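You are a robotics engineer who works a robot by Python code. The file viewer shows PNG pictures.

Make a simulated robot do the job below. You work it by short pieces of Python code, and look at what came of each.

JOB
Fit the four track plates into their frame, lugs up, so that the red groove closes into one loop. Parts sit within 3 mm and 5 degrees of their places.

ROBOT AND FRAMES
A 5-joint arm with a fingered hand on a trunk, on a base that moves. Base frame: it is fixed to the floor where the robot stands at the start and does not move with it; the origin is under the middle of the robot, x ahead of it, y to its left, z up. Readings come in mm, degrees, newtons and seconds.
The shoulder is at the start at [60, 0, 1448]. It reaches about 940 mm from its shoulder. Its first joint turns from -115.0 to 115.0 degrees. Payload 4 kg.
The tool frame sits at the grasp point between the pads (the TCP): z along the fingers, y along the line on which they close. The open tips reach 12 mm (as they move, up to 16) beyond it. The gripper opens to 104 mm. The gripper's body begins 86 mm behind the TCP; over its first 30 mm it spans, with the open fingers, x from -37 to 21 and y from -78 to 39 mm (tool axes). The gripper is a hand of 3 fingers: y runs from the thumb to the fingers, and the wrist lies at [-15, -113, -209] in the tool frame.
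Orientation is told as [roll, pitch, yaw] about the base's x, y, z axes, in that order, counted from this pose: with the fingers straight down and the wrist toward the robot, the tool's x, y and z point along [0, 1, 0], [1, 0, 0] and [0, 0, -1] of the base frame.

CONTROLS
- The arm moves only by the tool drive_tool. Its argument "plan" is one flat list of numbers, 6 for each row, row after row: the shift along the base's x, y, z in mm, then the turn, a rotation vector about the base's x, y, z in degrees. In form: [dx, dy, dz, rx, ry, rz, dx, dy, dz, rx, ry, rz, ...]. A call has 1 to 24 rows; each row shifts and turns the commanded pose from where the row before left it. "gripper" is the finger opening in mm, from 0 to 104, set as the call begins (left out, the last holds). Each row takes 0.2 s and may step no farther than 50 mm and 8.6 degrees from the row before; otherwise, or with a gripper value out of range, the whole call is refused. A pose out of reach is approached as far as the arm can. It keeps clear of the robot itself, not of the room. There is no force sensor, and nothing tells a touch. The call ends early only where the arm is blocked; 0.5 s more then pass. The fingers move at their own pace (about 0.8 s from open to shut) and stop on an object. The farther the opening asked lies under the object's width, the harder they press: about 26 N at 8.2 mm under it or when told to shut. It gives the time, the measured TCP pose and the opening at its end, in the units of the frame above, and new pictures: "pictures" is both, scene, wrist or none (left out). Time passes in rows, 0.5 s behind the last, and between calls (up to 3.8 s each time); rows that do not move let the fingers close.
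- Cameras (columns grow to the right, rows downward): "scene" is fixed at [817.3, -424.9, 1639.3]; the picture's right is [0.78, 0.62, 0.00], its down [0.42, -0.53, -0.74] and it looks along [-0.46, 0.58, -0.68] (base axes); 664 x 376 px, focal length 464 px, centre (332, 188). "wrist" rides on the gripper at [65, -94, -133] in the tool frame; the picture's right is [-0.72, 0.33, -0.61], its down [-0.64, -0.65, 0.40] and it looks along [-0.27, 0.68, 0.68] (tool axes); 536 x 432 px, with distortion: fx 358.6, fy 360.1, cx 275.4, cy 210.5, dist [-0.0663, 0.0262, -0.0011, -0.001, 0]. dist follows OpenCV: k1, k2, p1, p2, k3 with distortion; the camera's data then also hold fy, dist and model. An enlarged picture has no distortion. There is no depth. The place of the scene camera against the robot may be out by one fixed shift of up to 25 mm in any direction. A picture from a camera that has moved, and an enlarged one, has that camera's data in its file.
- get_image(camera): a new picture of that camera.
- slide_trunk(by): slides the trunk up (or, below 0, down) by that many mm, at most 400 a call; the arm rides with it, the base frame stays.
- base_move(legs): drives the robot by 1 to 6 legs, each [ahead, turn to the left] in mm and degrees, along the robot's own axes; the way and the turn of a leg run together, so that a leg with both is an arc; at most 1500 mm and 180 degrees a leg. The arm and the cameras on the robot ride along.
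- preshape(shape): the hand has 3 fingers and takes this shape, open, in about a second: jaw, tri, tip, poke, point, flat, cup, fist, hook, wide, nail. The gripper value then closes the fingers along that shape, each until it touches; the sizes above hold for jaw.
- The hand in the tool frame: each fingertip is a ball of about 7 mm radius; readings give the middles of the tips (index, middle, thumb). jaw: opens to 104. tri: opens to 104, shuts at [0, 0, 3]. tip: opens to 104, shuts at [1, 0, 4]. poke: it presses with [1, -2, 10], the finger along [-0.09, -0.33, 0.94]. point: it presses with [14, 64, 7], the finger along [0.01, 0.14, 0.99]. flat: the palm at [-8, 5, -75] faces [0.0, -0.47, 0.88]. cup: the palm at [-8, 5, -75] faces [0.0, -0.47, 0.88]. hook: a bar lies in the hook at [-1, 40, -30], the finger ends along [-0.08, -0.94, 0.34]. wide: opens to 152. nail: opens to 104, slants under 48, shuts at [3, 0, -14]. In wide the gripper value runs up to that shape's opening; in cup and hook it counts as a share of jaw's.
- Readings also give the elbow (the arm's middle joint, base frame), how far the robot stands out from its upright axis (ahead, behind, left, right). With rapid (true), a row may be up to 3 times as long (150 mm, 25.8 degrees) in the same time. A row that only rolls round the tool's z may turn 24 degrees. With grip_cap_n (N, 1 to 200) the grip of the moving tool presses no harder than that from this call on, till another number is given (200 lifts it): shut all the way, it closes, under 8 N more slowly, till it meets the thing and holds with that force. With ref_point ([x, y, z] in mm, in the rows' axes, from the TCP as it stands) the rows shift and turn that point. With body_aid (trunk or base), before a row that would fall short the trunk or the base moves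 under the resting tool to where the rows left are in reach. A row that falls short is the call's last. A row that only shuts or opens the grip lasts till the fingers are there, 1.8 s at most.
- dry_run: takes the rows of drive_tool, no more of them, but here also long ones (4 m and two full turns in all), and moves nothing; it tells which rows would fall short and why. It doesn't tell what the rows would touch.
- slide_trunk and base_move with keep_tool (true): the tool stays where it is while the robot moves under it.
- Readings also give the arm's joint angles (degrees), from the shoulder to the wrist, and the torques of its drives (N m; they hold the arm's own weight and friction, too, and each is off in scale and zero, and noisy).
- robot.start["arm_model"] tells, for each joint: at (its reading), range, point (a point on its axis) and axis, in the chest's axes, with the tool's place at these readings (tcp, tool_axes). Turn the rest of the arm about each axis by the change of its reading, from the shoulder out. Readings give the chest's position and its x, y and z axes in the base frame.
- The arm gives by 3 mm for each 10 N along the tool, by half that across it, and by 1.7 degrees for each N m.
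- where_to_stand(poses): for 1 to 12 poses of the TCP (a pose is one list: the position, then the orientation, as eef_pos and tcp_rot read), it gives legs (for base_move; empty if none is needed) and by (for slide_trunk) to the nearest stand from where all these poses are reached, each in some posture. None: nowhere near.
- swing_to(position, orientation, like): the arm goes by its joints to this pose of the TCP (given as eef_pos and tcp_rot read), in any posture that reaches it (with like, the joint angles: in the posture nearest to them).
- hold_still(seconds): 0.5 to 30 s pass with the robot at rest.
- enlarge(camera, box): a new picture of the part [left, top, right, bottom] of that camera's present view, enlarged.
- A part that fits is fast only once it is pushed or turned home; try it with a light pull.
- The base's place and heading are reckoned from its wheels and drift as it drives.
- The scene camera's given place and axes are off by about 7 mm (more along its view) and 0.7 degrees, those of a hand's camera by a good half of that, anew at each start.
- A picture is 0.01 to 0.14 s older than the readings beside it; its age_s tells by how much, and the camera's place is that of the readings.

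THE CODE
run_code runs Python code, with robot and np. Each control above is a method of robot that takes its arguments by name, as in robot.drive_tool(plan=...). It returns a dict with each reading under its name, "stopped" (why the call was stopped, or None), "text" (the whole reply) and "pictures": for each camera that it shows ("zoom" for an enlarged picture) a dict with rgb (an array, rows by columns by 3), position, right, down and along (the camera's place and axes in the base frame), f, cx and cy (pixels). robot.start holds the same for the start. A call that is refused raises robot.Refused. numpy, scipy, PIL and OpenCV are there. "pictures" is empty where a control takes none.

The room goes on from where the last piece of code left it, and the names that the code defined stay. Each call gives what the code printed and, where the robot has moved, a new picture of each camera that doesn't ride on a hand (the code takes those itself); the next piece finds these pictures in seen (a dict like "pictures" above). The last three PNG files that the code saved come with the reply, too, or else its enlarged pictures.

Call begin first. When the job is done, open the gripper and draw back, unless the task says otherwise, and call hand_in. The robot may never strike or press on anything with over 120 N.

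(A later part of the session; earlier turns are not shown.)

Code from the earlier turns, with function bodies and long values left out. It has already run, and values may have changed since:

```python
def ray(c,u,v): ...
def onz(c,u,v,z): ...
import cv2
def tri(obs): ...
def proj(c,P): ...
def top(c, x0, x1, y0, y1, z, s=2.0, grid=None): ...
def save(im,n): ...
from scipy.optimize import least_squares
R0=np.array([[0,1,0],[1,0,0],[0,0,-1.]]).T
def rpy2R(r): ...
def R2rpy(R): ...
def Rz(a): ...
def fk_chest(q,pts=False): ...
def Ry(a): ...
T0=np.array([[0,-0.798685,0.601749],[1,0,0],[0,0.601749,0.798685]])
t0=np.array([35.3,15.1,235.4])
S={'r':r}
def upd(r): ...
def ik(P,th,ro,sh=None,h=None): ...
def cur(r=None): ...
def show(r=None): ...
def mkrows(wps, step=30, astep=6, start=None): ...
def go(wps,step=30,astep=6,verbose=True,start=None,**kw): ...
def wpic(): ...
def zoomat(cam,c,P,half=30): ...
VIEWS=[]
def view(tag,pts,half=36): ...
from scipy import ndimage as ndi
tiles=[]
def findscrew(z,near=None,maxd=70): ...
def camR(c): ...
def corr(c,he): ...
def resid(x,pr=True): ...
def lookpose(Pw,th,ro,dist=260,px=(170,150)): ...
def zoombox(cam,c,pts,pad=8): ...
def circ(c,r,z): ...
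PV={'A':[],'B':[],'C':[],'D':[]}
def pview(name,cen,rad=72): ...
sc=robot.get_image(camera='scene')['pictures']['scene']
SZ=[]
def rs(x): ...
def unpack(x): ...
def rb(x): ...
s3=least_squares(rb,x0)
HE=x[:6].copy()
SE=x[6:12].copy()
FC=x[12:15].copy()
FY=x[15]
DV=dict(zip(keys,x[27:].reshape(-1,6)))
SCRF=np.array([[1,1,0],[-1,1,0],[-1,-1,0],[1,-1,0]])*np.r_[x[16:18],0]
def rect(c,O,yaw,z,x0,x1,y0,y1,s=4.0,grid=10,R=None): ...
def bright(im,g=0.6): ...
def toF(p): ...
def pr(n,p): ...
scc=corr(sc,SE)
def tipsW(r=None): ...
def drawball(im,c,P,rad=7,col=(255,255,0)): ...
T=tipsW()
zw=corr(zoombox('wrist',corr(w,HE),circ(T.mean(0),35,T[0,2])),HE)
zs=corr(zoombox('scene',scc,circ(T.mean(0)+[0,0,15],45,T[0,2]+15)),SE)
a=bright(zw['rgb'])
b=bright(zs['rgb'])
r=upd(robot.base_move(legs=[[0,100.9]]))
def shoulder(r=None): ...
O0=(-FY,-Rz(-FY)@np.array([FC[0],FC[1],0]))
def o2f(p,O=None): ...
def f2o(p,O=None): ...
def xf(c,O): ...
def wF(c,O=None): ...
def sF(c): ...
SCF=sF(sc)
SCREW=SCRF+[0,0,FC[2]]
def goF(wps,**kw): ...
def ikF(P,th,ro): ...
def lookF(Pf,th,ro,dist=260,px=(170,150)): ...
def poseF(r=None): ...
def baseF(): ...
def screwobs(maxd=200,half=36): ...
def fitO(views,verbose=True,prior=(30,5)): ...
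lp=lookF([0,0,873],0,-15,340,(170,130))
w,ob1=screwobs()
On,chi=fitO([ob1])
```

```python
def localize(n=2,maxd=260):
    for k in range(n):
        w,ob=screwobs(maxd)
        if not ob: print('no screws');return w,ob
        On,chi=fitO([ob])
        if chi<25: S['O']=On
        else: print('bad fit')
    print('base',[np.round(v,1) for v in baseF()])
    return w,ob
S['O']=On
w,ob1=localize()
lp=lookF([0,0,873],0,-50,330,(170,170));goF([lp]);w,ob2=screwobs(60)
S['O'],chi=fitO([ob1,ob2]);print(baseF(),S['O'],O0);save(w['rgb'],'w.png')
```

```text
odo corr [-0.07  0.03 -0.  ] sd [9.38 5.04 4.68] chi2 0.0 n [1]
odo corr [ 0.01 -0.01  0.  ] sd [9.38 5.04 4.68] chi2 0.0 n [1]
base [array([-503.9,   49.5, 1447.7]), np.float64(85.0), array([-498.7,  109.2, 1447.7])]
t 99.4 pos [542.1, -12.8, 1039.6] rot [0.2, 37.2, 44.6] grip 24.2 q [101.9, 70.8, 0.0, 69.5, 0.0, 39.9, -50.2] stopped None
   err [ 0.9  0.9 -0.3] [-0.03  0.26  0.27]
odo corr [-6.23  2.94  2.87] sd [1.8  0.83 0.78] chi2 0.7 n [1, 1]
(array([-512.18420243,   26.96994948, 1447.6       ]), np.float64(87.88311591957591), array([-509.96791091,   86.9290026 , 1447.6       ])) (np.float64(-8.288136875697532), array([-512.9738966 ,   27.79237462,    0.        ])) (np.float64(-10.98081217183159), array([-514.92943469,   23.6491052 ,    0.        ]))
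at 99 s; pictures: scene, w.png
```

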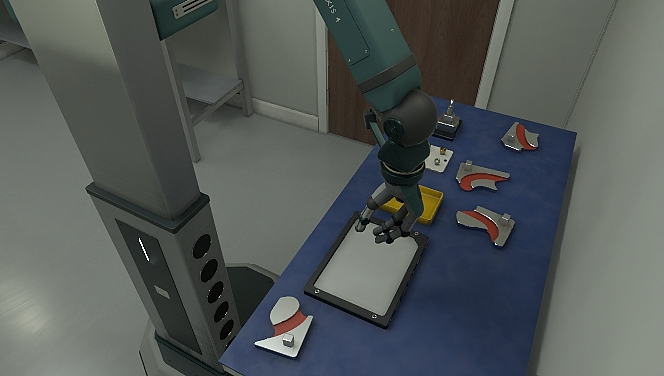

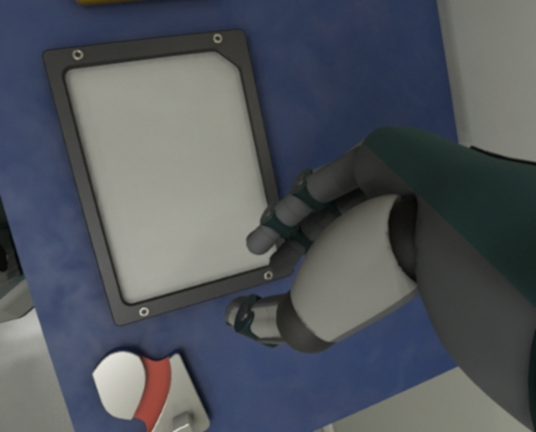

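```python
c=wF(w);ims=[]
for i,p in enumerate(SCREW):
    z=zoomat('wrist',c,p,36);b=findscrew(z,proj(wF(z),p),200);ims.append(z['rgb'])
    print(i,b,proj(wF(z),p),b and 2*np.sqrt(b[3]/np.pi)*np.linalg.norm(p-c['position'])/z['f'])
save(cv2.resize(np.hstack(ims),None,fx=.7,fy=.7),'t.png')
```

```text
0 (np.float64(13.318564325847563), np.float64(283.72562979189485), np.float64(219.54709748083243), np.int64(913)) [269.91317896 219.45059288] 6.009654054753407
1 (np.float64(16.269255668899955), np.float64(285.10172413793106), np.float64(212.39827586206897), np.int64(1160)) [269.80422102 218.66012336] 6.868558346426201
2 (np.float64(5.4975272834655575), np.float64(272.43509615384613), np.float64(209.16947115384616), np.int64(832)) [270.820147   214.05275032] 5.576649487363
3 (np.float64(1.3332656051315104), np.float64(269.63456790123456), np.float64(215.5135802469136), np.int64(810)) [268.06343286 215.80747375] 5.401247495735513
at 99 s; pictures: t.png
```

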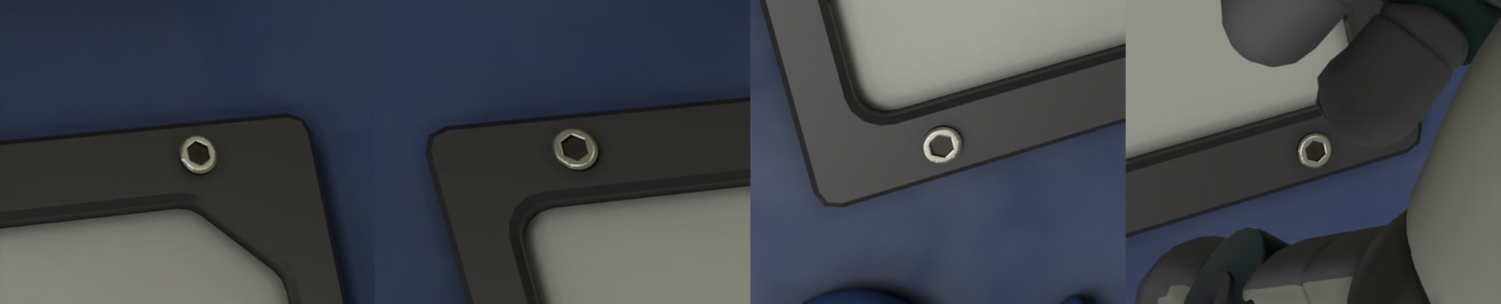

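```python
def screwobs(maxd=200,half=36):
    w=wpic();c=wF(w);out=[]
    for i,p in enumerate(SCREW):
        uv=proj(c,p)
        if 5<uv[0]<531 and 5<uv[1]<427:
            z=zoomat('wrist',c,p,half);b=findscrew(z,proj(wF(z),p),maxd)
            if b:
                d=(p-c['position'])@c['along'];dia=2*np.sqrt(b[3]/np.pi)*d/z['f']
                if 3.6<dia<6.6: out.append((z,i,np.array(b[1:3])))
    return w,out
w,ob2=localize(1)
S['O'],chi=fitO([ob1,ob2]);print(baseF())
```

```text
odo corr [-1.41 -0.29  0.44] sd [1.   1.03 0.12] chi2 0.3 n [4]
base [array([-513.8,   22.8, 1447.6]), np.float64(88.3), array([-512. ,   82.7, 1447.6])]
odo corr [0.42 0.29 0.01] sd [0.75 0.78 0.12] chi2 0.9 n [1, 4]
(array([-513.36903746,   22.96545162, 1447.6       ]), np.float64(88.33175093571204), array([-511.62229796,   82.94002041, 1447.6       ]))
at 99 s; pictures: 152_zoom.png, 153_zoom.png, 154_zoom.png
```

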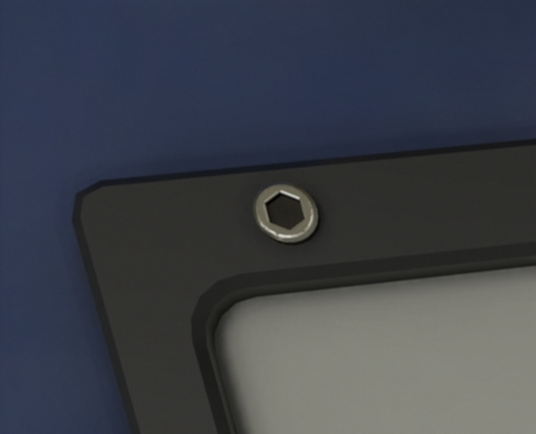

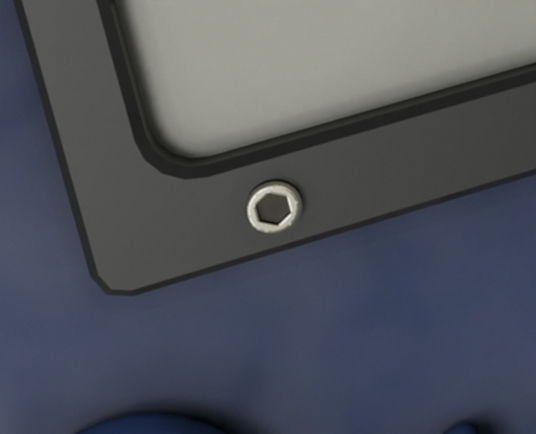

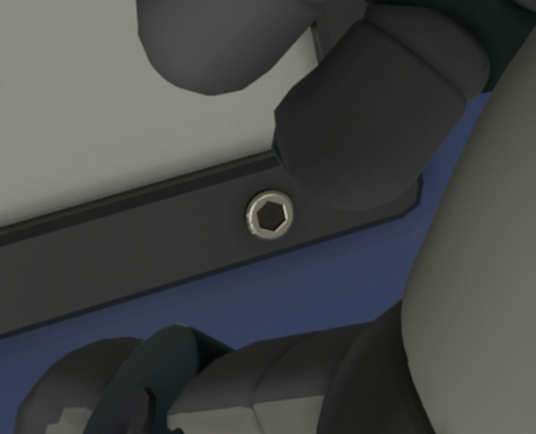

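```python
r=upd(robot.slide_trunk(by=-170,keep_tool=True));show();print(r['chest position'])
print('tool tip',[ (z,onz(SCF,451,100,z).round()) for z in (930,960,990,1020)],onz(SCF,447,129,865).round())
cB=[195,215,871];cC=[125,365,871];cD=[195,580,871]
for cen in (cB,cC):
  for th,ro in [(10,0),(5,-50),(15,50)]:
    lp=lookF(cen,th,ro,320);print(np.round(lp[0]),ikF(*lp)[1].round(),ikF(*lp)[2])
SZP={n:sF(zoombox('scene',SCF,circ(c,80,871),2)) for n,c in dict(A=[-70,-200,871],B=cB,C=cC,D=cD).items()}
ims=[rect(SZP[n],c,0,871,-85,85,-85,85,3,20) for n,c in dict(A=[-70,-200,871],B=cB,C=cC,D=cD).items()]
save(np.vstack([np.hstack(ims[:2]),np.hstack(ims[2:])]),'pl.png')
```

```text
t 102.3 pos [541.8, -12.8, 1040.1] rot [0.1, 36.9, 44.3] grip 24.2 q [101.9, 50.5, 0.0, 77.9, 0.0, 51.5, -50.1] stopped None
[1.0, -0.4, 1280.4]
tool tip [(930, array([-11., 578., 930.])), (960, array([ -2., 528., 960.])), (990, array([  8., 479., 990.])), (1020, array([  17.,  430., 1020.]))] [  2. 532. 865.]
[ 143.  132. 1019.] [85. 64.  0. 55.  0. 51.  0.] True
[ 231.  144. 1030.] [ 82.  85.   0.  12.   0.  78. -50.] False
[  80.  175. 1001.] [83. 50.  0. 88.  0. 27. 50.] True
[  93.  272. 1019.] [72. 59.  0. 64.  0. 46.  0.] True
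[ 177.  304. 1030.] [ 69.  85.   0.  12.   0.  78. -50.] False
[  22.  300. 1001.] [70. 47.  0. 94.  0. 24. 50.] True
at 102 s; pictures: scene, pl.png
```

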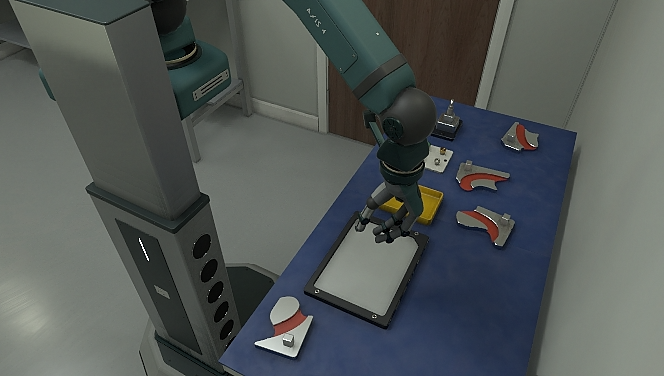

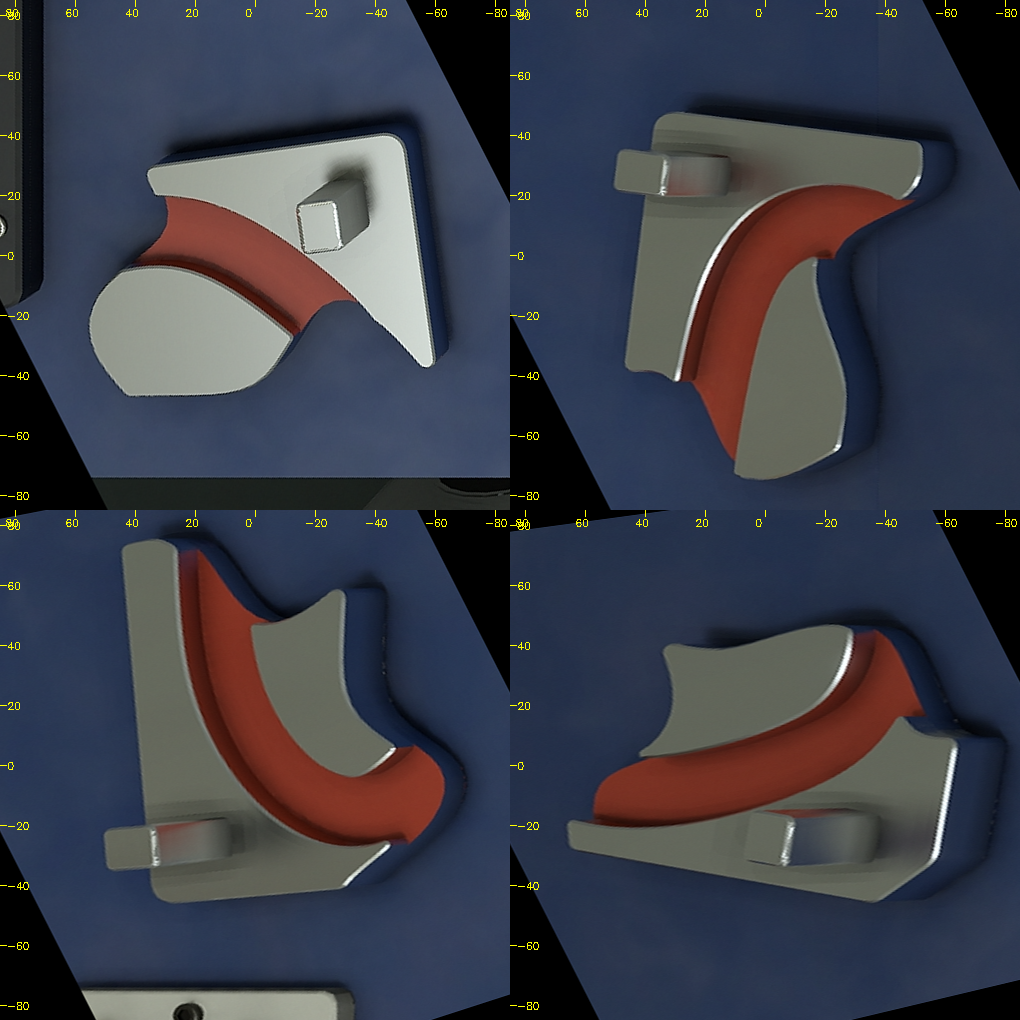

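```python
def pviewF(name,cen,rad=78):
    w=wpic();z=zoombox('wrist',wF(w),circ(cen,rad,cen[2]))
    d=dict(r={k:v for k,v in S['r'].items() if k!='pictures'},w=w,z=z,O=S['O']);PV[name].append(d);return d
for n,cen,L in (('B',cB,[(15,50),(8,0),(15,-30)]),('C',cC,[(15,-30),(8,0),(15,50)])):
  for th,ro in L:
    lp=lookF(cen,th,ro,335);assert lp[0][2]>1000
    goF([lp]);pviewF(n,cen)
ims=[v['z']['rgb'] for v in PV['B']+PV['C']]
save(np.vstack([np.hstack(ims[:3]),np.hstack(ims[3:6])]),'views.png')
```

```text
t 107.3 pos [563.0, 231.3, 1014.4] rot [12.7, 26.7, -30.0] grip 24.2 q [83.0, 47.7, 0.0, 89.7, 0.0, 27.8, 50.0] stopped None
   err [ 0.2  1.  -0.4] [-0.06  0.1   0.04]
t 109.8 pos [638.0, 195.7, 1036.0] rot [-0.1, 29.1, 10.9] grip 24.2 q [85.6, 64.9, 0.0, 50.3, 0.0, 56.9, -0.3] stopped None
   err [-0.  -0.7  0.2] [-0.11  0.09  0.24]
t 111.6 pos [663.3, 196.0, 1039.0] rot [-8.0, 23.6, 37.4] grip 24.2 q [84.3, 64.2, 0.0, 51.2, 0.0, 49.5, -29.6] stopped None
   err [-0.6  0.1 -0.5] [ 0.16 -0.02 -0.43]
t 113.3 pos [594.1, 334.6, 1039.2] rot [-8.4, 23.5, 51.1] grip 24.2 q [71.1, 58.9, 0.0, 61.4, 0.0, 44.4, -30.4] stopped None
   err [-0.8  0.1 -0.3] [ 0.01 -0.33  0.32]
t 115.1 pos [571.7, 328.7, 1036.2] rot [-0.1, 28.9, 23.5] grip 24.2 q [72.5, 59.9, 0.0, 59.9, 0.0, 52.2, 0.1] stopped None
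   err [ 2.2 -0.4  0.4] [-0.04 -0.12 -0.24]
t 117.5 pos [488.3, 344.8, 1014.8] rot [12.9, 26.7, -16.8] grip 24.2 q [69.8, 44.6, 0.0, 96.0, 0.0, 24.4, 50.0] stopped None
   err [-0.4 -0.2  0. ] [ 0.09  0.04 -0.01]
at 117 s; pictures: scene, views.png
```

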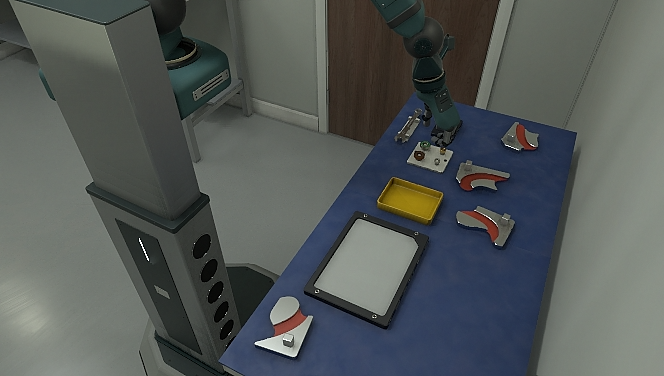

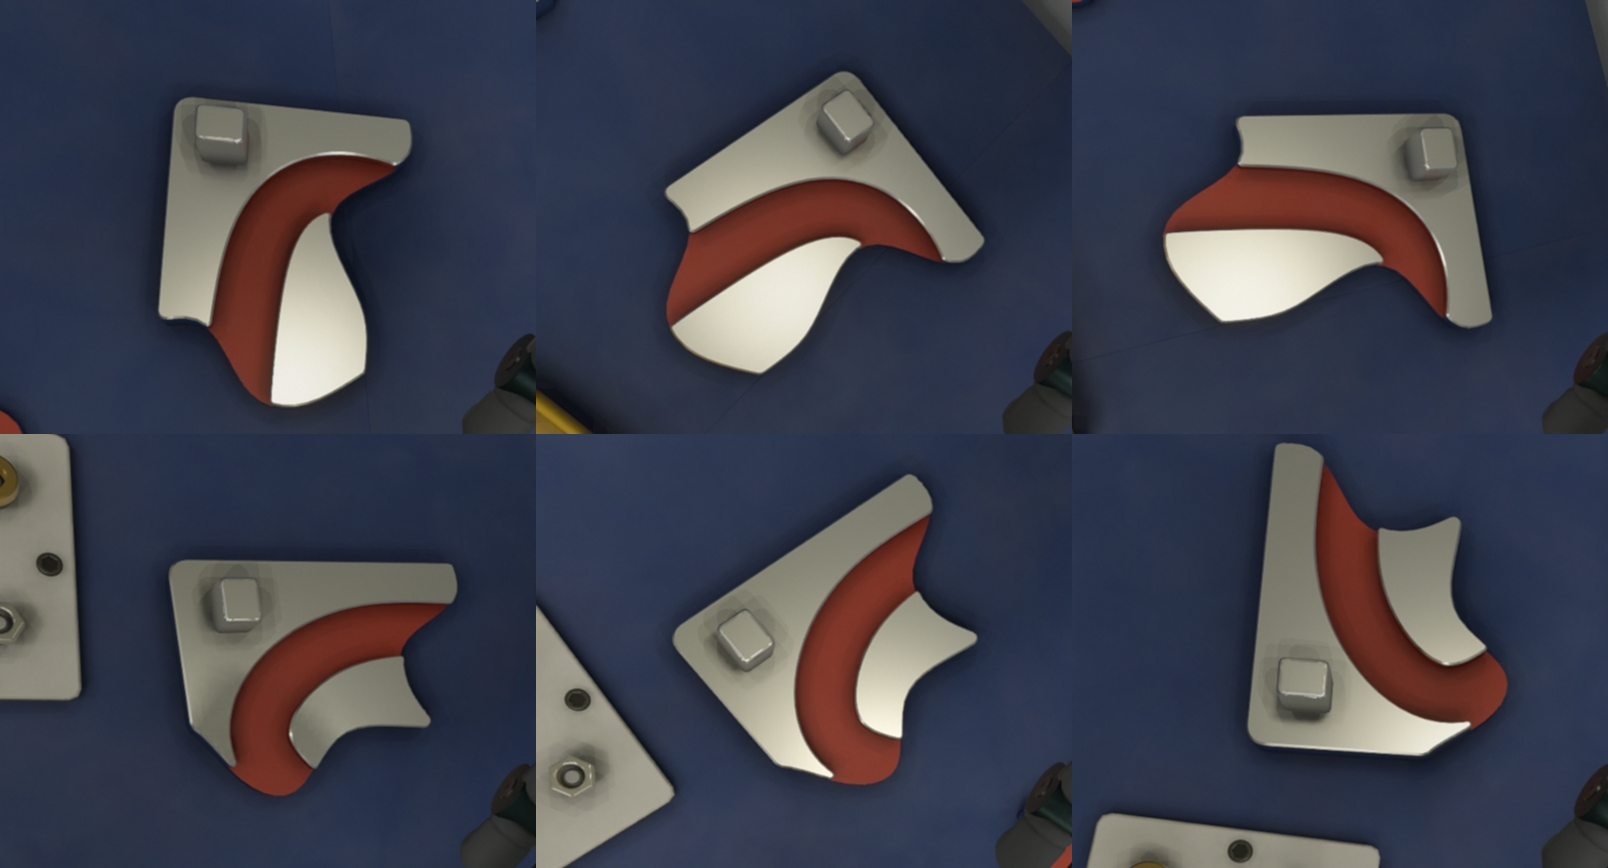

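```python
from matplotlib.path import Path as MPath
def masks(im):
    f=cv2.GaussianBlur(im.astype(np.float32),(0,0),1.0);R_,G_,B_=f[...,0],f[...,1],f[...,2];s=f.sum(2)+1e-3
    red=((R_-G_)/s>0.16)&(s>40)
    notblue=(R_-B_)/s>-0.035
    grey=notblue&~red&(s>140)
    return red,grey,notblue&(s>60)
def contours(mask,s,x1,y1,minarea=150):
    m=cv2.morphologyEx(mask.astype(np.uint8),cv2.MORPH_OPEN,cv2.getStructuringElement(cv2.MORPH_ELLIPSE,(7,7)))
    cs,_=cv2.findContours(m,cv2.RETR_EXTERNAL,cv2.CHAIN_APPROX_NONE);out=[]
    for c in cs:
        if cv2.contourArea(c)/s/s<minarea: continue
        p=c[:,0,:].astype(float)
        if p.min()<=0 or p[:,0].max()>=m.shape[1]-1 or p[:,1].max()>=m.shape[0]-1: continue
        p=ndi.gaussian_filter1d(p,3,axis=0,mode='wrap')
        out.append(np.c_[x1-(p[:,1]+.5)/s,y1-(p[:,0]+.5)/s])
    return out
CAMS={'A':[xf(corr(v['z'],HE+DV[('a',k)]),O0) for k,v in enumerate(PV['A'])],'B':[wF(v['z'],v['O']) for v in PV['B']],'C':[wF(v['z'],v['O']) for v in PV['C']],'D':[]}
CEN=dict(A=[-70,-200,871],B=cB,C=cC,D=cD)
tiles=[]
for n in 'ABCD':
    base=rect(SZP[n],CEN[n],0,871,-85,85,-85,85,4,20)
    for c,col in zip(CAMS[n]+[SZP[n]],[(255,255,0),(0,255,0),(0,255,255),(255,0,255),(255,255,255)]):
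        im=rect(c,CEN[n],0,871,-85,85,-85,85,6,0);red,grey,nb=masks(im)
        for p in contours(grey,6,85,85):
            cv2.polylines(base,[(np.c_[85-p[:,1],85-p[:,0]]*4*16-8).astype(np.int32)],True,col,1,cv2.LINE_AA,4)
    tiles.append(base)
save(np.vstack([np.hstack(tiles[:2]),np.hstack(tiles[2:])]),'pl.png')
```

```text
Traceback (most recent call last):
  File "code26", line 1, in <module>
    from matplotlib.path import Path as MPath
ModuleNotFoundError: No module named 'matplotlib'
at 117 s; pictures: none, as the robot has not moved
```

```python
def masks(im):
    f=cv2.GaussianBlur(im.astype(np.float32),(0,0),1.0);R_,G_,B_=f[...,0],f[...,1],f[...,2];s=f.sum(2)+1e-3
    red=((R_-G_)/s>0.16)&(s>40)
    notblue=(R_-B_)/s>-0.035
    grey=notblue&~red&(s>140)
    return red,grey,notblue&(s>60)
def contours(mask,s,x1,y1,minarea=150):
    m=cv2.morphologyEx(mask.astype(np.uint8),cv2.MORPH_OPEN,cv2.getStructuringElement(cv2.MORPH_ELLIPSE,(7,7)))
    cs,_=cv2.findContours(m,cv2.RETR_EXTERNAL,cv2.CHAIN_APPROX_NONE);out=[]
    for c in cs:
        if cv2.contourArea(c)/s/s<minarea: continue
        p=c[:,0,:].astype(float)
        if p.min()<=0 or p[:,0].max()>=m.shape[1]-1 or p[:,1].max()>=m.shape[0]-1: continue
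        p=ndi.gaussian_filter1d(p,3,axis=0,mode='wrap')
        out.append(np.c_[x1-(p[:,1]+.5)/s,y1-(p[:,0]+.5)/s])
    return out
CAMS={'A':[xf(corr(v['z'],HE+DV[('a',k)]),O0) for k,v in enumerate(PV['A'])],'B':[wF(v['z'],v['O']) for v in PV['B']],'C':[wF(v['z'],v['O']) for v in PV['C']],'D':[]}
CEN=dict(A=[-70,-200,871],B=cB,C=cC,D=cD)
tiles=[]
for n in 'ABCD':
    base=rect(SZP[n],CEN[n],0,871,-85,85,-85,85,3.5,20)
    for c,col in zip(CAMS[n]+[SZP[n]],[(255,255,0),(0,255,0),(0,255,255),(255,0,255),(255,255,255)]):
        im=rect(c,CEN[n],0,871,-85,85,-85,85,6,0);red,grey,nb=masks(im)
        for p in contours(grey,6,85,85):
            cv2.polylines(base,[(np.c_[85-p[:,1],85-p[:,0]]*3.5*16-8).astype(np.int32)],True,col,1,cv2.LINE_AA,4)
    tiles.append(base)
save(np.vstack([np.hstack(tiles[:2]),np.hstack(tiles[2:])]),'pl.png')
```

```text
at 117 s; pictures: pl.png
```

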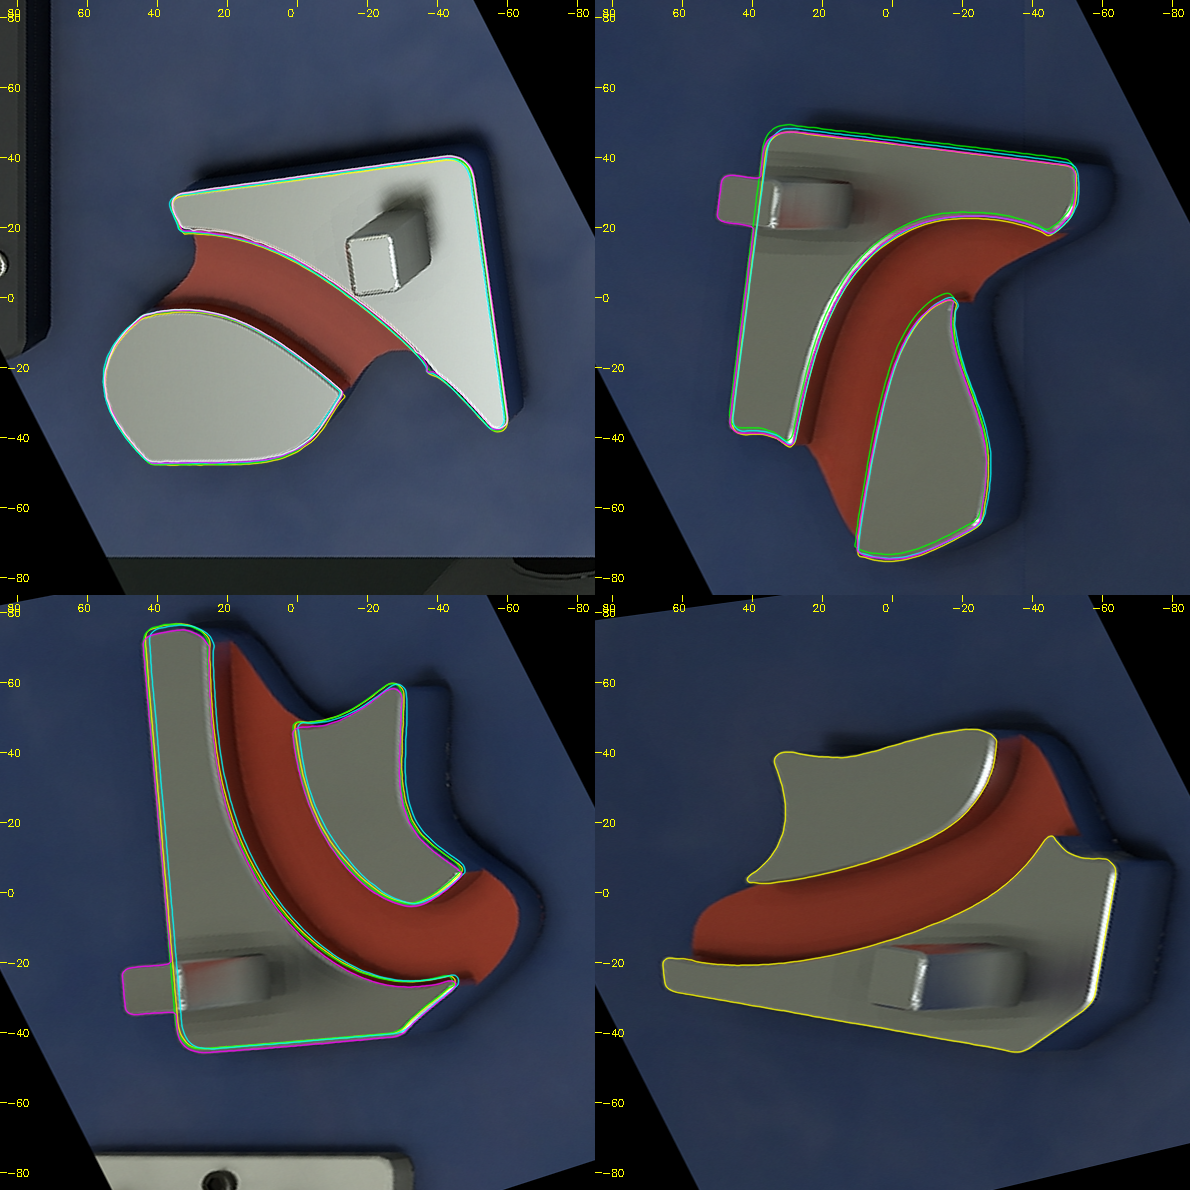

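```python
def sample(c,P3):
    uv=proj(c,P3)-0.5;sh=uv.shape[:-1]
    im=c.setdefault('_f',cv2.GaussianBlur(c['rgb'].astype(np.float32),(0,0),0.7))
    out=cv2.remap(im,uv[...,0].reshape(sh[0],-1).astype(np.float32),uv[...,1].reshape(sh[0],-1).astype(np.float32),cv2.INTER_LINEAR,borderValue=(-1000,-1000,-1000))
    return out.reshape(sh+(3,))
def resamp(p,ds=1.0):
    q=np.vstack([p,p[:1]]);d=np.r_[0,np.cumsum(np.linalg.norm(np.diff(q,axis=0),axis=1))]
    t=np.linspace(0,d[-1],int(d[-1]/ds),endpoint=False);return np.c_[np.interp(t,d,q[:,0]),np.interp(t,d,q[:,1])]
def normals(p):
    t=np.roll(p,-1,0)-np.roll(p,1,0);t/=np.linalg.norm(t,axis=1)[:,None];n=np.c_[t[:,1],-t[:,0]]
    area=np.sum(p[:,0]*np.roll(p[:,1],-1)-p[:,1]*np.roll(p[:,0],-1))
    return n*np.sign(area)
def refine(c,p,z):
    n=normals(p);ts=np.arange(-1.5,1.51,0.1)
    Q=p[:,None,:]+ts[None,:,None]*n[:,None,:];col=sample(c,np.dstack([Q,np.full(Q.shape[:2],z)]))
    g=np.log(np.maximum(col[...,1],1)+8);d=-np.gradient(g,axis=1);d=np.maximum(d-0.5*d.max(1,keepdims=True),0)
    o=(d*ts).sum(1)/(d.sum(1)+1e-9);o=ndi.gaussian_filter1d(o,1,mode='wrap')
    return p+o[:,None]*n
def fitline(p):
    m=p.mean(0);v=np.linalg.svd(p-m)[2][0];return m,v
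def mkmodel(c,cen,yaw0,sx,sy,z=871):
    im=rect(c,cen,0,z,-85,85,-85,85,6,0);red,grey,nb=masks(im)
    cs=[refine(c,resamp(p+np.array(cen[:2])),z) for p in contours(grey,6,85,85)]
    cs=sorted(cs,key=lambda p:np.linalg.norm(p.mean(0)-cen[:2]))[:2]
    out=sorted([resamp(p+np.array(cen[:2])) for p in contours(red|grey,6,85,85,1500)],key=lambda p:np.linalg.norm(p.mean(0)-cen[:2]))[0]
    yaw=yaw0;al=np.vstack(cs);nr=np.vstack([normals(p) for p in cs])
    for it in range(4):
        Rr=Rz(yaw)[:2,:2];L=al@Rr;N=nr@Rr
        tol=4 if it==0 else 1.0
        ex=L[(N[:,0]*sx>0.99)&(L[:,0]*sx>(L[:,0]*sx).max()-tol)];ey=L[(N[:,1]*sy>0.99)&(L[:,1]*sy>(L[:,1]*sy).max()-tol)]
        a1=-np.degrees(np.arctan(np.polyfit(ex[:,1],ex[:,0],1)[0]));a2=np.degrees(np.arctan(np.polyfit(ey[:,0],ey[:,1],1)[0]))
        w1,w2=len(ex)**2,len(ey)**2;yaw+=(a1*w1+a2*w2)/(w1+w2)
    o=np.array([ex[:,0].mean(),ey[:,1].mean()])
    Rr=Rz(yaw)[:2,:2]
    M=dict(cs=[p@Rr-o for p in cs],out=out@Rr-o,sx=sx,sy=sy)
    print('yaw',round(yaw,2),'edge disagreement',round(a1-a2,2),'corner',(Rr@o).round(1),len(ex),len(ey))
    return M,np.r_[Rr@o,z],yaw
MOD={};POSE={}
for n,c,y0,sx,sy in [('A',CAMS['A'][1],8,1,-1),('B',CAMS['B'][1],-97,-1,1),('C',CAMS['C'][1],-85,-1,-1),('D',SZP['D'],170,1,1)]:
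    MOD[n],o,yw=mkmodel(c,np.array(CEN[n],float),y0,sx,sy);POSE[n]=(o,yw)
def assemble(hx,hy,s=5):
    im=np.full((int(170*s),int(230*s),3),40,np.uint8)
    def px(p): return (np.c_[115-p[:,1],85-p[:,0]]*s*16).astype(np.int32)
    cv2.polylines(im,[px(np.array([[74.6,104.6],[74.6,-104.6],[-74.6,-104.6],[-74.6,104.6]]))],True,(255,255,255),1,cv2.LINE_AA,4)
    for n,col in zip('ABCD',[(255,255,0),(0,255,0),(0,255,255),(255,0,255)]):
        M=MOD[n];t=np.array([M['sx']*hx,M['sy']*hy])
        cv2.polylines(im,[px(M['out']+t)],True,(160,60,60),1,cv2.LINE_AA,4)
        for p in M['cs']: cv2.polylines(im,[px(p+t)],True,col,1,cv2.LINE_AA,4)
    return im
save(assemble(73.7,103.7),'t.png')
```

```text
yaw 8.04 edge disagreement 0.01 corner [ -28.9 -249.3] 78 70
yaw -97.01 edge disagreement 0.0 corner [245.3 251.3] 78 80
yaw -85.19 edge disagreement 0.09 corner [ 79.6 399.3] 111 55
yaw 169.91 edge disagreement -0.05 corner [145.8 525.2] 100 35
at 117 s; pictures: t.png
```

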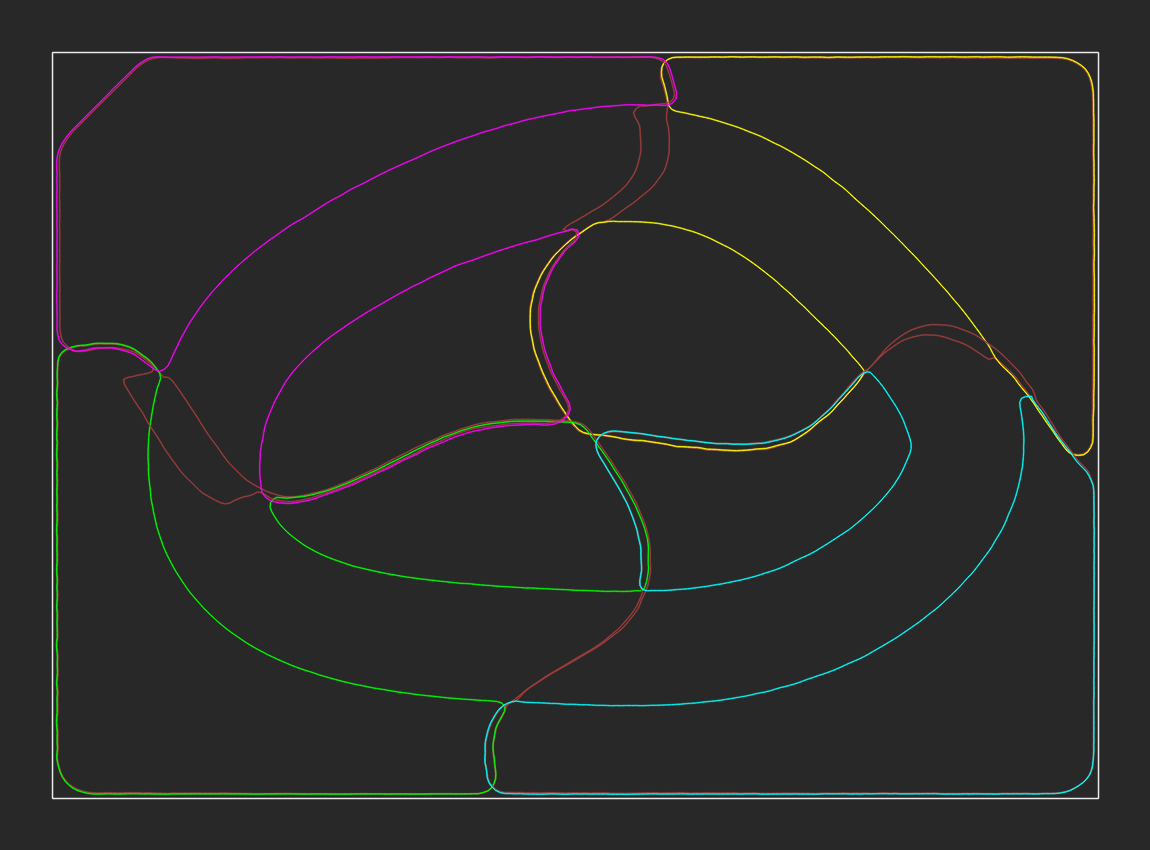

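```python
tiles=[]
allv=[]
for k,v in enumerate(VIEWS):
    for i in v['uv']: allv.append((i,xf(corr(v['z'][i],HE+DV[('v',k)]),O0)))
for i,(z,b) in enumerate(SZ): allv.append((i,sF(z)))
rows=[]
for i in range(4):
    row=[]
    for j,c in allv:
        if j!=i: continue
        c=dict(c);c['position']=c['position'].copy()
        sx,sy=np.sign(SCREW[i][:2])
        im=bright(rect(c,(0,0),0,872,*sorted((sx*48,sx*92)),*sorted((sy*88,sy*126)),6,10),0.5)
        d=c['position']-SCREW[i]
        cv2.putText(im,'%.2f %.2f'%(d[0]/d[2],d[1]/d[2]),(60,140),0,0.5,(255,0,0),1);row.append(im)
    row=row[-7:]
    while len(row)<7: row.append(np.zeros_like(im))
    rows.append(np.hstack(row))
save(np.vstack(rows),'t.png')
```

```text
at 117 s; pictures: t.png
```

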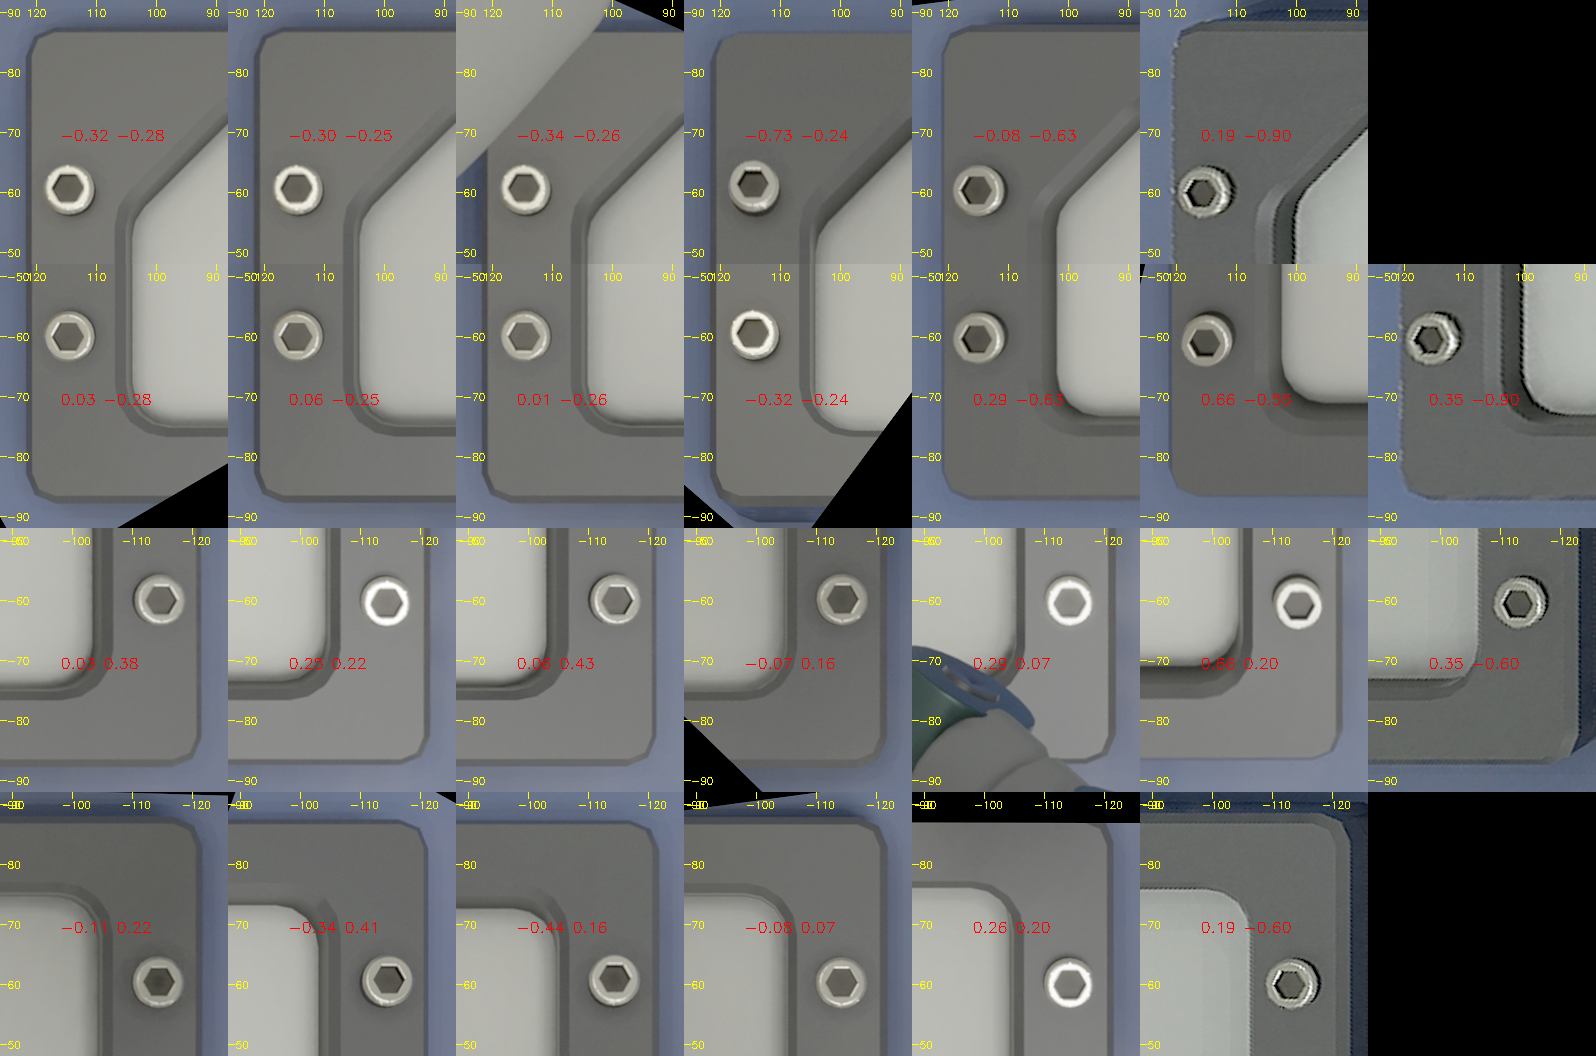

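```python
HX,HY=75.0,105.6
def local(n,p): o,yw=POSE[n];return Rz(-yw)@(np.array(p)-o)
lugA=o2f(unpack(s3.x)[2][4],O0);print('A',lugA,local('A',lugA))
pB,e=tri([(c,)+p for c,p in zip(CAMS['B'],[(220,123),(848-536,113),(1438-1072,147)])]+[(SZP['B'],*proj(SZP['B'],np.array(cB)+[27.7,41,0]))]);print('B',pB,e,local('B',pB))
pC,e=tri([(c,)+p for c,p in zip(CAMS['C'],[(239,598-434),(746-536,633-434),(1302-1072,677-434)])]+[(SZP['C'],*proj(SZP['C'],np.array(cC)+[-27.7,41,0]))]);print('C',pC,e,local('C',pC))
pD=onz(SZP['D'],*proj(SZP['D'],np.array(cD)+[-24,-2,0]),891);print('D',pD,local('D',pD))
RAX=np.array([0,0.601749,0.798685]);WT=-T0.T@t0
def decomp(P,R,flip=False):
    r=R@RAX;th=np.degrees(np.arccos(-r[2]));az=np.degrees(np.arctan2(r[1],r[0]))
    if flip: th=-th;az=(az+360)%360-180
    M=(Rz(az)@Ry(180-th)).T@R@T0.T;ro=np.degrees(np.arctan2(M[1,0],M[0,0]))
    return th,ro,az,np.array(P)+R@WT
def need(P,R,flip=False):
    th,ro,az,W=decomp(P,R,flip);b,h,sh=baseF()
    u=np.array([np.cos(np.radians(h)),np.sin(np.radians(h))]);a=np.array([np.cos(np.radians(az)),np.sin(np.radians(az))])
    d,rad=np.linalg.solve(np.c_[u,a],W[:2]-sh[:2])
    return dict(drive=round(d,1),rad=round(rad),th=round(th,2),ro=round(ro,2),az=round(az,2),q1=round(h-az,1))
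print(need(lugA,Rz(8.04)@R0))
goF([([-60,150,1030],20,0),([-40,0,1030],20,0)],gripper=44)
d=need(lugA,Rz(8.04)@R0)['drive']
r=upd(robot.base_move(legs=[[float(d),0]]));show();print(baseF(),need(lugA,Rz(8.04)@R0))
```

```text
A [ -53.426323   -230.32835422  891.47206697] [-21.65868261  22.21274646  20.47206697]
B [222.73265813 234.32873558 891.08373826] [np.float64(0.8537916559160091), np.float64(1.604242128327861), np.float64(0.35464540355621227), np.float64(0.4629159454204113)] [ 19.59738725 -20.35715446  20.08373826]
C [101.28991992 380.77411883 891.26323723] [np.float64(0.4733458163261331), np.float64(1.506467664047537), np.float64(1.2226519743050075), np.float64(1.2116970348874734)] [20.25554476 20.03209726 20.26323723]
D [171.94820851 547.75615106 891.        ] [-21.83442456 -26.76573586  20.        ]
{'drive': np.float64(-395.4), 'rad': 363, 'th': np.float64(37.0), 'ro': np.float64(-0.0), 'az': np.float64(8.04), 'q1': np.float64(80.3)}
t 122.2 pos [472.1, 40.0, 1031.3] rot [-0.2, 17.3, -3.6] grip 41.4 q [100.3, 32.5, 0.0, 115.7, 0.0, 12.1, -0.5] stopped None
   err [-0.9 -1.1  1.3] [-0.17  0.32  0.45]
t 124.8 pos [513.1, -353.5, 1031.3] rot [-0.1, 17.3, -4.1] grip 41.4 q [100.3, 32.5, 0.0, 115.8, 0.0, 12.0, -0.3] stopped None
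(array([-526.5449486, -371.1204849, 1280.2      ]), np.float64(88.32605447050337), array([-524.79224631, -311.14609008, 1280.2       ])) {'drive': np.float64(-1.0), 'rad': 365, 'th': np.float64(37.0), 'ro': np.float64(-0.0), 'az': np.float64(8.04), 'q1': np.float64(80.3)}
at 125 s; pictures: scene
```

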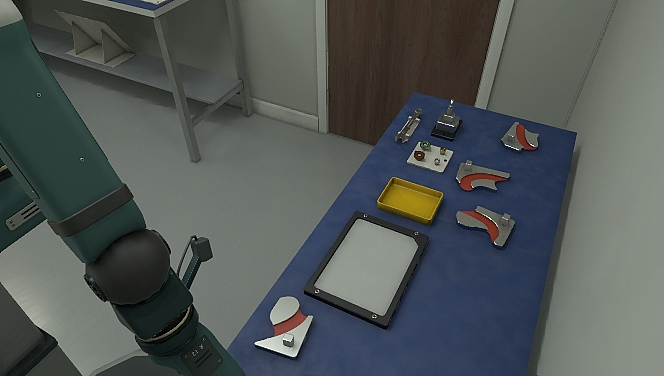

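```python
def relocalize(L,cen=[0,0,873]):
    obs_=[]
    for th,ro,dist,px in L:
        lp=lookF(cen,th,ro,dist,px);assert lp[0][2]>990,lp
        goF([lp],verbose=False);w,ob=screwobs(230)
        if ob:
            On,chi=fitO([ob])
            if chi<25: S['O']=On;obs_.append(ob)
    S['O'],chi=fitO(obs_);print('base',[np.round(v,1) for v in baseF()]);return w
w=relocalize([(5,-10,330,(170,170)),(5,20,330,(170,150))])
print(need(lugA,Rz(8.04)@R0));save(w['rgb'],'w.png')
```

```text
odo corr [ 0.66 -2.12 -0.03] sd [0.99 1.02 0.12] chi2 2.0 n [4]
odo corr [-1.1  -1.21 -0.01] sd [0.98 1.08 0.12] chi2 0.4 n [3]
odo corr [0.53 0.63 0.01] sd [0.7  0.74 0.09] chi2 3.6 n [4, 3]
base [array([-525.7, -373.5, 1281.2]), np.float64(88.3), array([-523.9, -313.6, 1281.2])]
{'drive': np.float64(1.5), 'rad': 364, 'th': np.float64(37.0), 'ro': np.float64(-0.0), 'az': np.float64(8.04), 'q1': np.float64(80.3)}
at 129 s; pictures: scene, w.png
```

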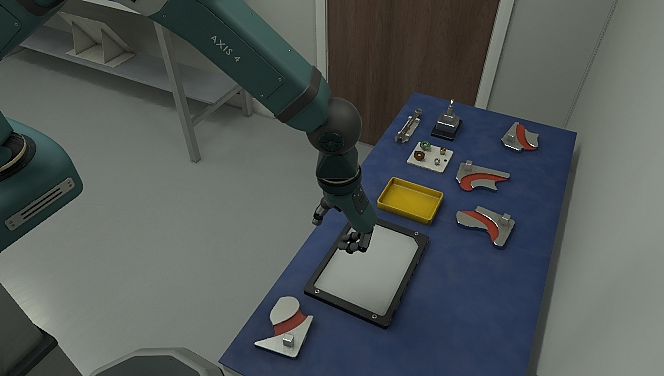

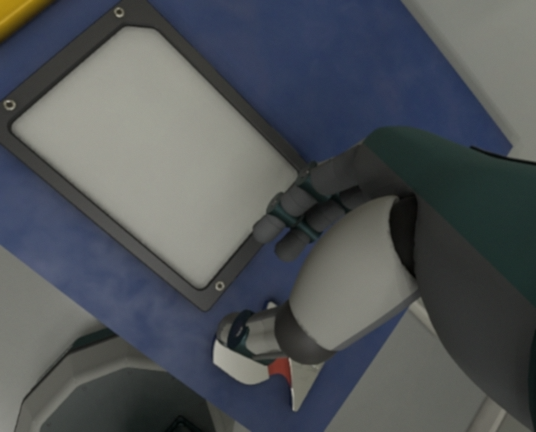

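```python
def tipsF(r=None):
    r=r or S['r'];P,R=poseF(r);return np.array(r['fingertips'])@R.T+P
def lugbox(im,c,lug,yaw,col=(0,255,255)):
    q=np.array([[9,7,0],[9,-7,0],[-9,-7,0],[-9,7,0]])@Rz(yaw).T+lug
    cv2.polylines(im,[((proj(c,q)-.5)*16).astype(np.int32)],True,col,1,cv2.LINE_AA,4)
def closeup(lug=None,yaw=0,rad=40):
    T=tipsF();w=wpic();m=T.mean(0)
    zw=wF(zoombox('wrist',wF(w),circ(m,rad,m[2])));zs=sF(zoombox('scene',SCF,circ(m,rad+10,m[2])))
    a=bright(zw['rgb'],.7);b=bright(zs['rgb'],.7)
    for t in T: drawball(a,zw,t);drawball(b,zs,t)
    if lug is not None: lugbox(a,zw,lug,yaw);lugbox(b,zs,lug,yaw)
    b=cv2.resize(b,(int(b.shape[1]*a.shape[0]/b.shape[0]),a.shape[0]))
    save(cv2.resize(np.hstack([a,b]),None,fx=1.2,fy=1.2),'z.png');return zw,zs
gA=np.r_[lugA[:2],888.]
goF([(gA+[0,0,110],37,0),(gA+[0,0,40],37,0)])
goF([(gA+[0,0,8],37,0)],step=10)
print(poseF()[0],R2rpy(poseF()[1]),gA);print(tipsF())
closeup(lugA,8.04);
```

```text
t 132.9 pos [491.0, -185.1, 927.8] rot [0.0, 0.1, 16.3] grip 41.6 q [79.9, 47.3, 0.0, 124.2, 0.0, -28.4, 0.1] stopped None
   err [ 0.2  1.1 -0.2] [-0.03  0.1   0.2 ]
t 134.1 pos [490.1, -186.2, 894.9] rot [0.0, 0.1, 16.3] grip 41.6 q [79.9, 52.9, 0.0, 121.7, 0.0, -31.6, 0.0] stopped None
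   err [-0.7  0.  -1.1] [-0.03  0.1   0.19]
[ -54.08789489 -230.19844957  894.9       ] [0.         0.1        8.42603225] [ -53.426323   -230.32835422  888.        ]
[[ -26.89537406 -217.27435736  890.74974079]
 [ -23.71222402 -233.98833552  890.54851936]
 [ -83.95429167 -234.72369311  890.85271516]]
at 134 s; pictures: scene, z.png
```

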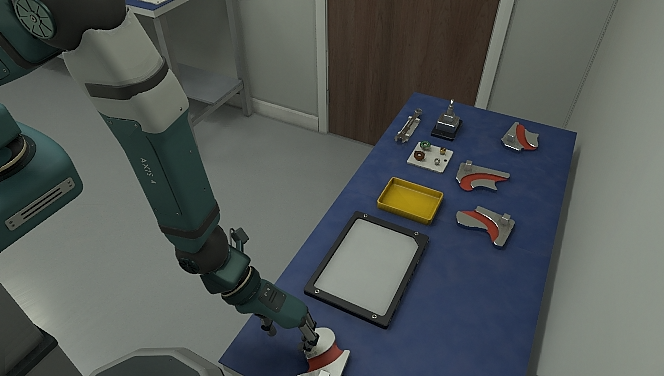

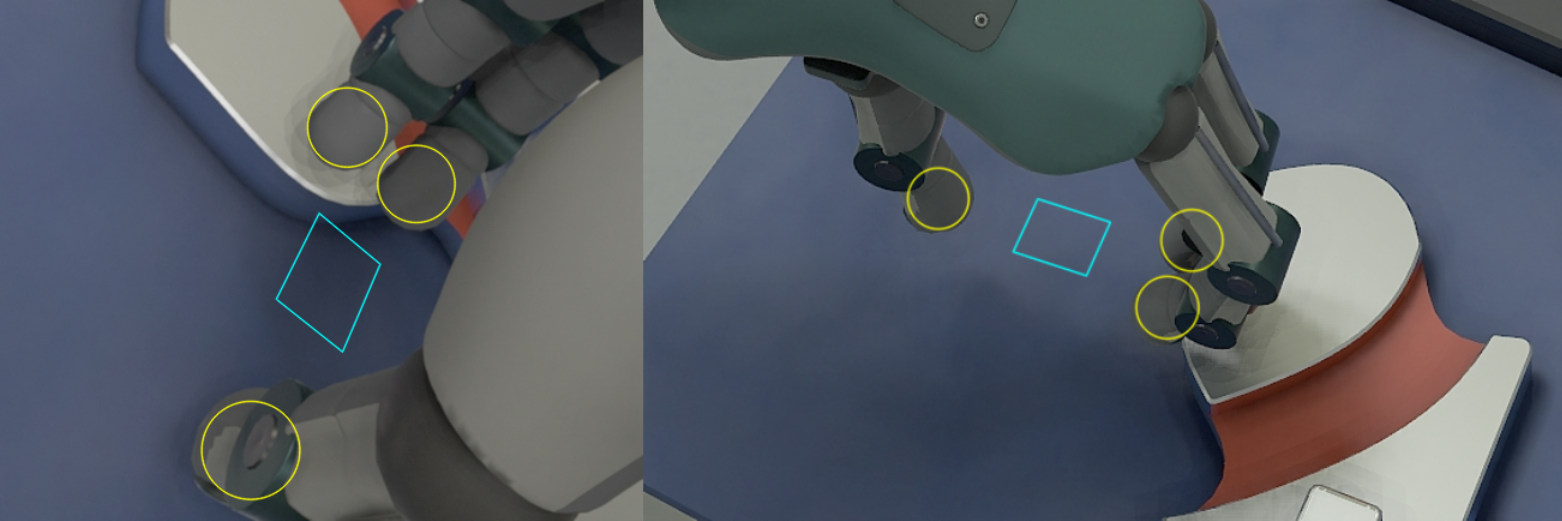

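```python
goF([(gA+[0,0,40],37,0)],step=10)
goF([(gA+[0,0,130],37,0)])
lp=lookF([0,-260,871],5,0,330);print(lp);goF([lp])
w=wpic();save(w['rgb'],'w.png')
zz=sF(robot.get_image(camera='scene')['pictures']['scene'])
save(np.hstack([rect(wF(w),(0,0),0,871,-170,140,-350,-80,2,20),rect(zz,(0,0),0,871,-170,140,-350,-80,2,20)]),'t.png')
```

```text
t 135.3 pos [489.3, -186.1, 929.9] rot [0.0, 0.1, 16.3] grip 41.6 q [80.0, 47.2, 0.0, 124.2, 0.0, -28.4, 0.0] stopped None
   err [-1.5  0.1  1.9] [-0.03  0.1   0.19]
t 136.4 pos [491.9, -186.0, 1019.3] rot [0.1, -0.3, 15.9] grip 41.6 q [80.1, 32.0, 0.0, 128.6, 0.0, -18.0, 0.2] stopped None
   err [1.1 0.2 1.3] [ 0.18 -0.26 -0.2 ]
(array([ -51.32681119, -336.92607411, 1033.53517785]), 5, 0)
t 138.4 pos [505.5, -290.5, 1032.2] rot [0.1, 32.1, 3.0] grip 41.6 q [92.9, 38.0, 0.0, 103.7, 0.0, 33.4, 0.1] stopped None
   err [-2.   1.  -1.3] [ 0.08  0.11 -0.28]
at 138 s; pictures: scene, w.png, t.png
```

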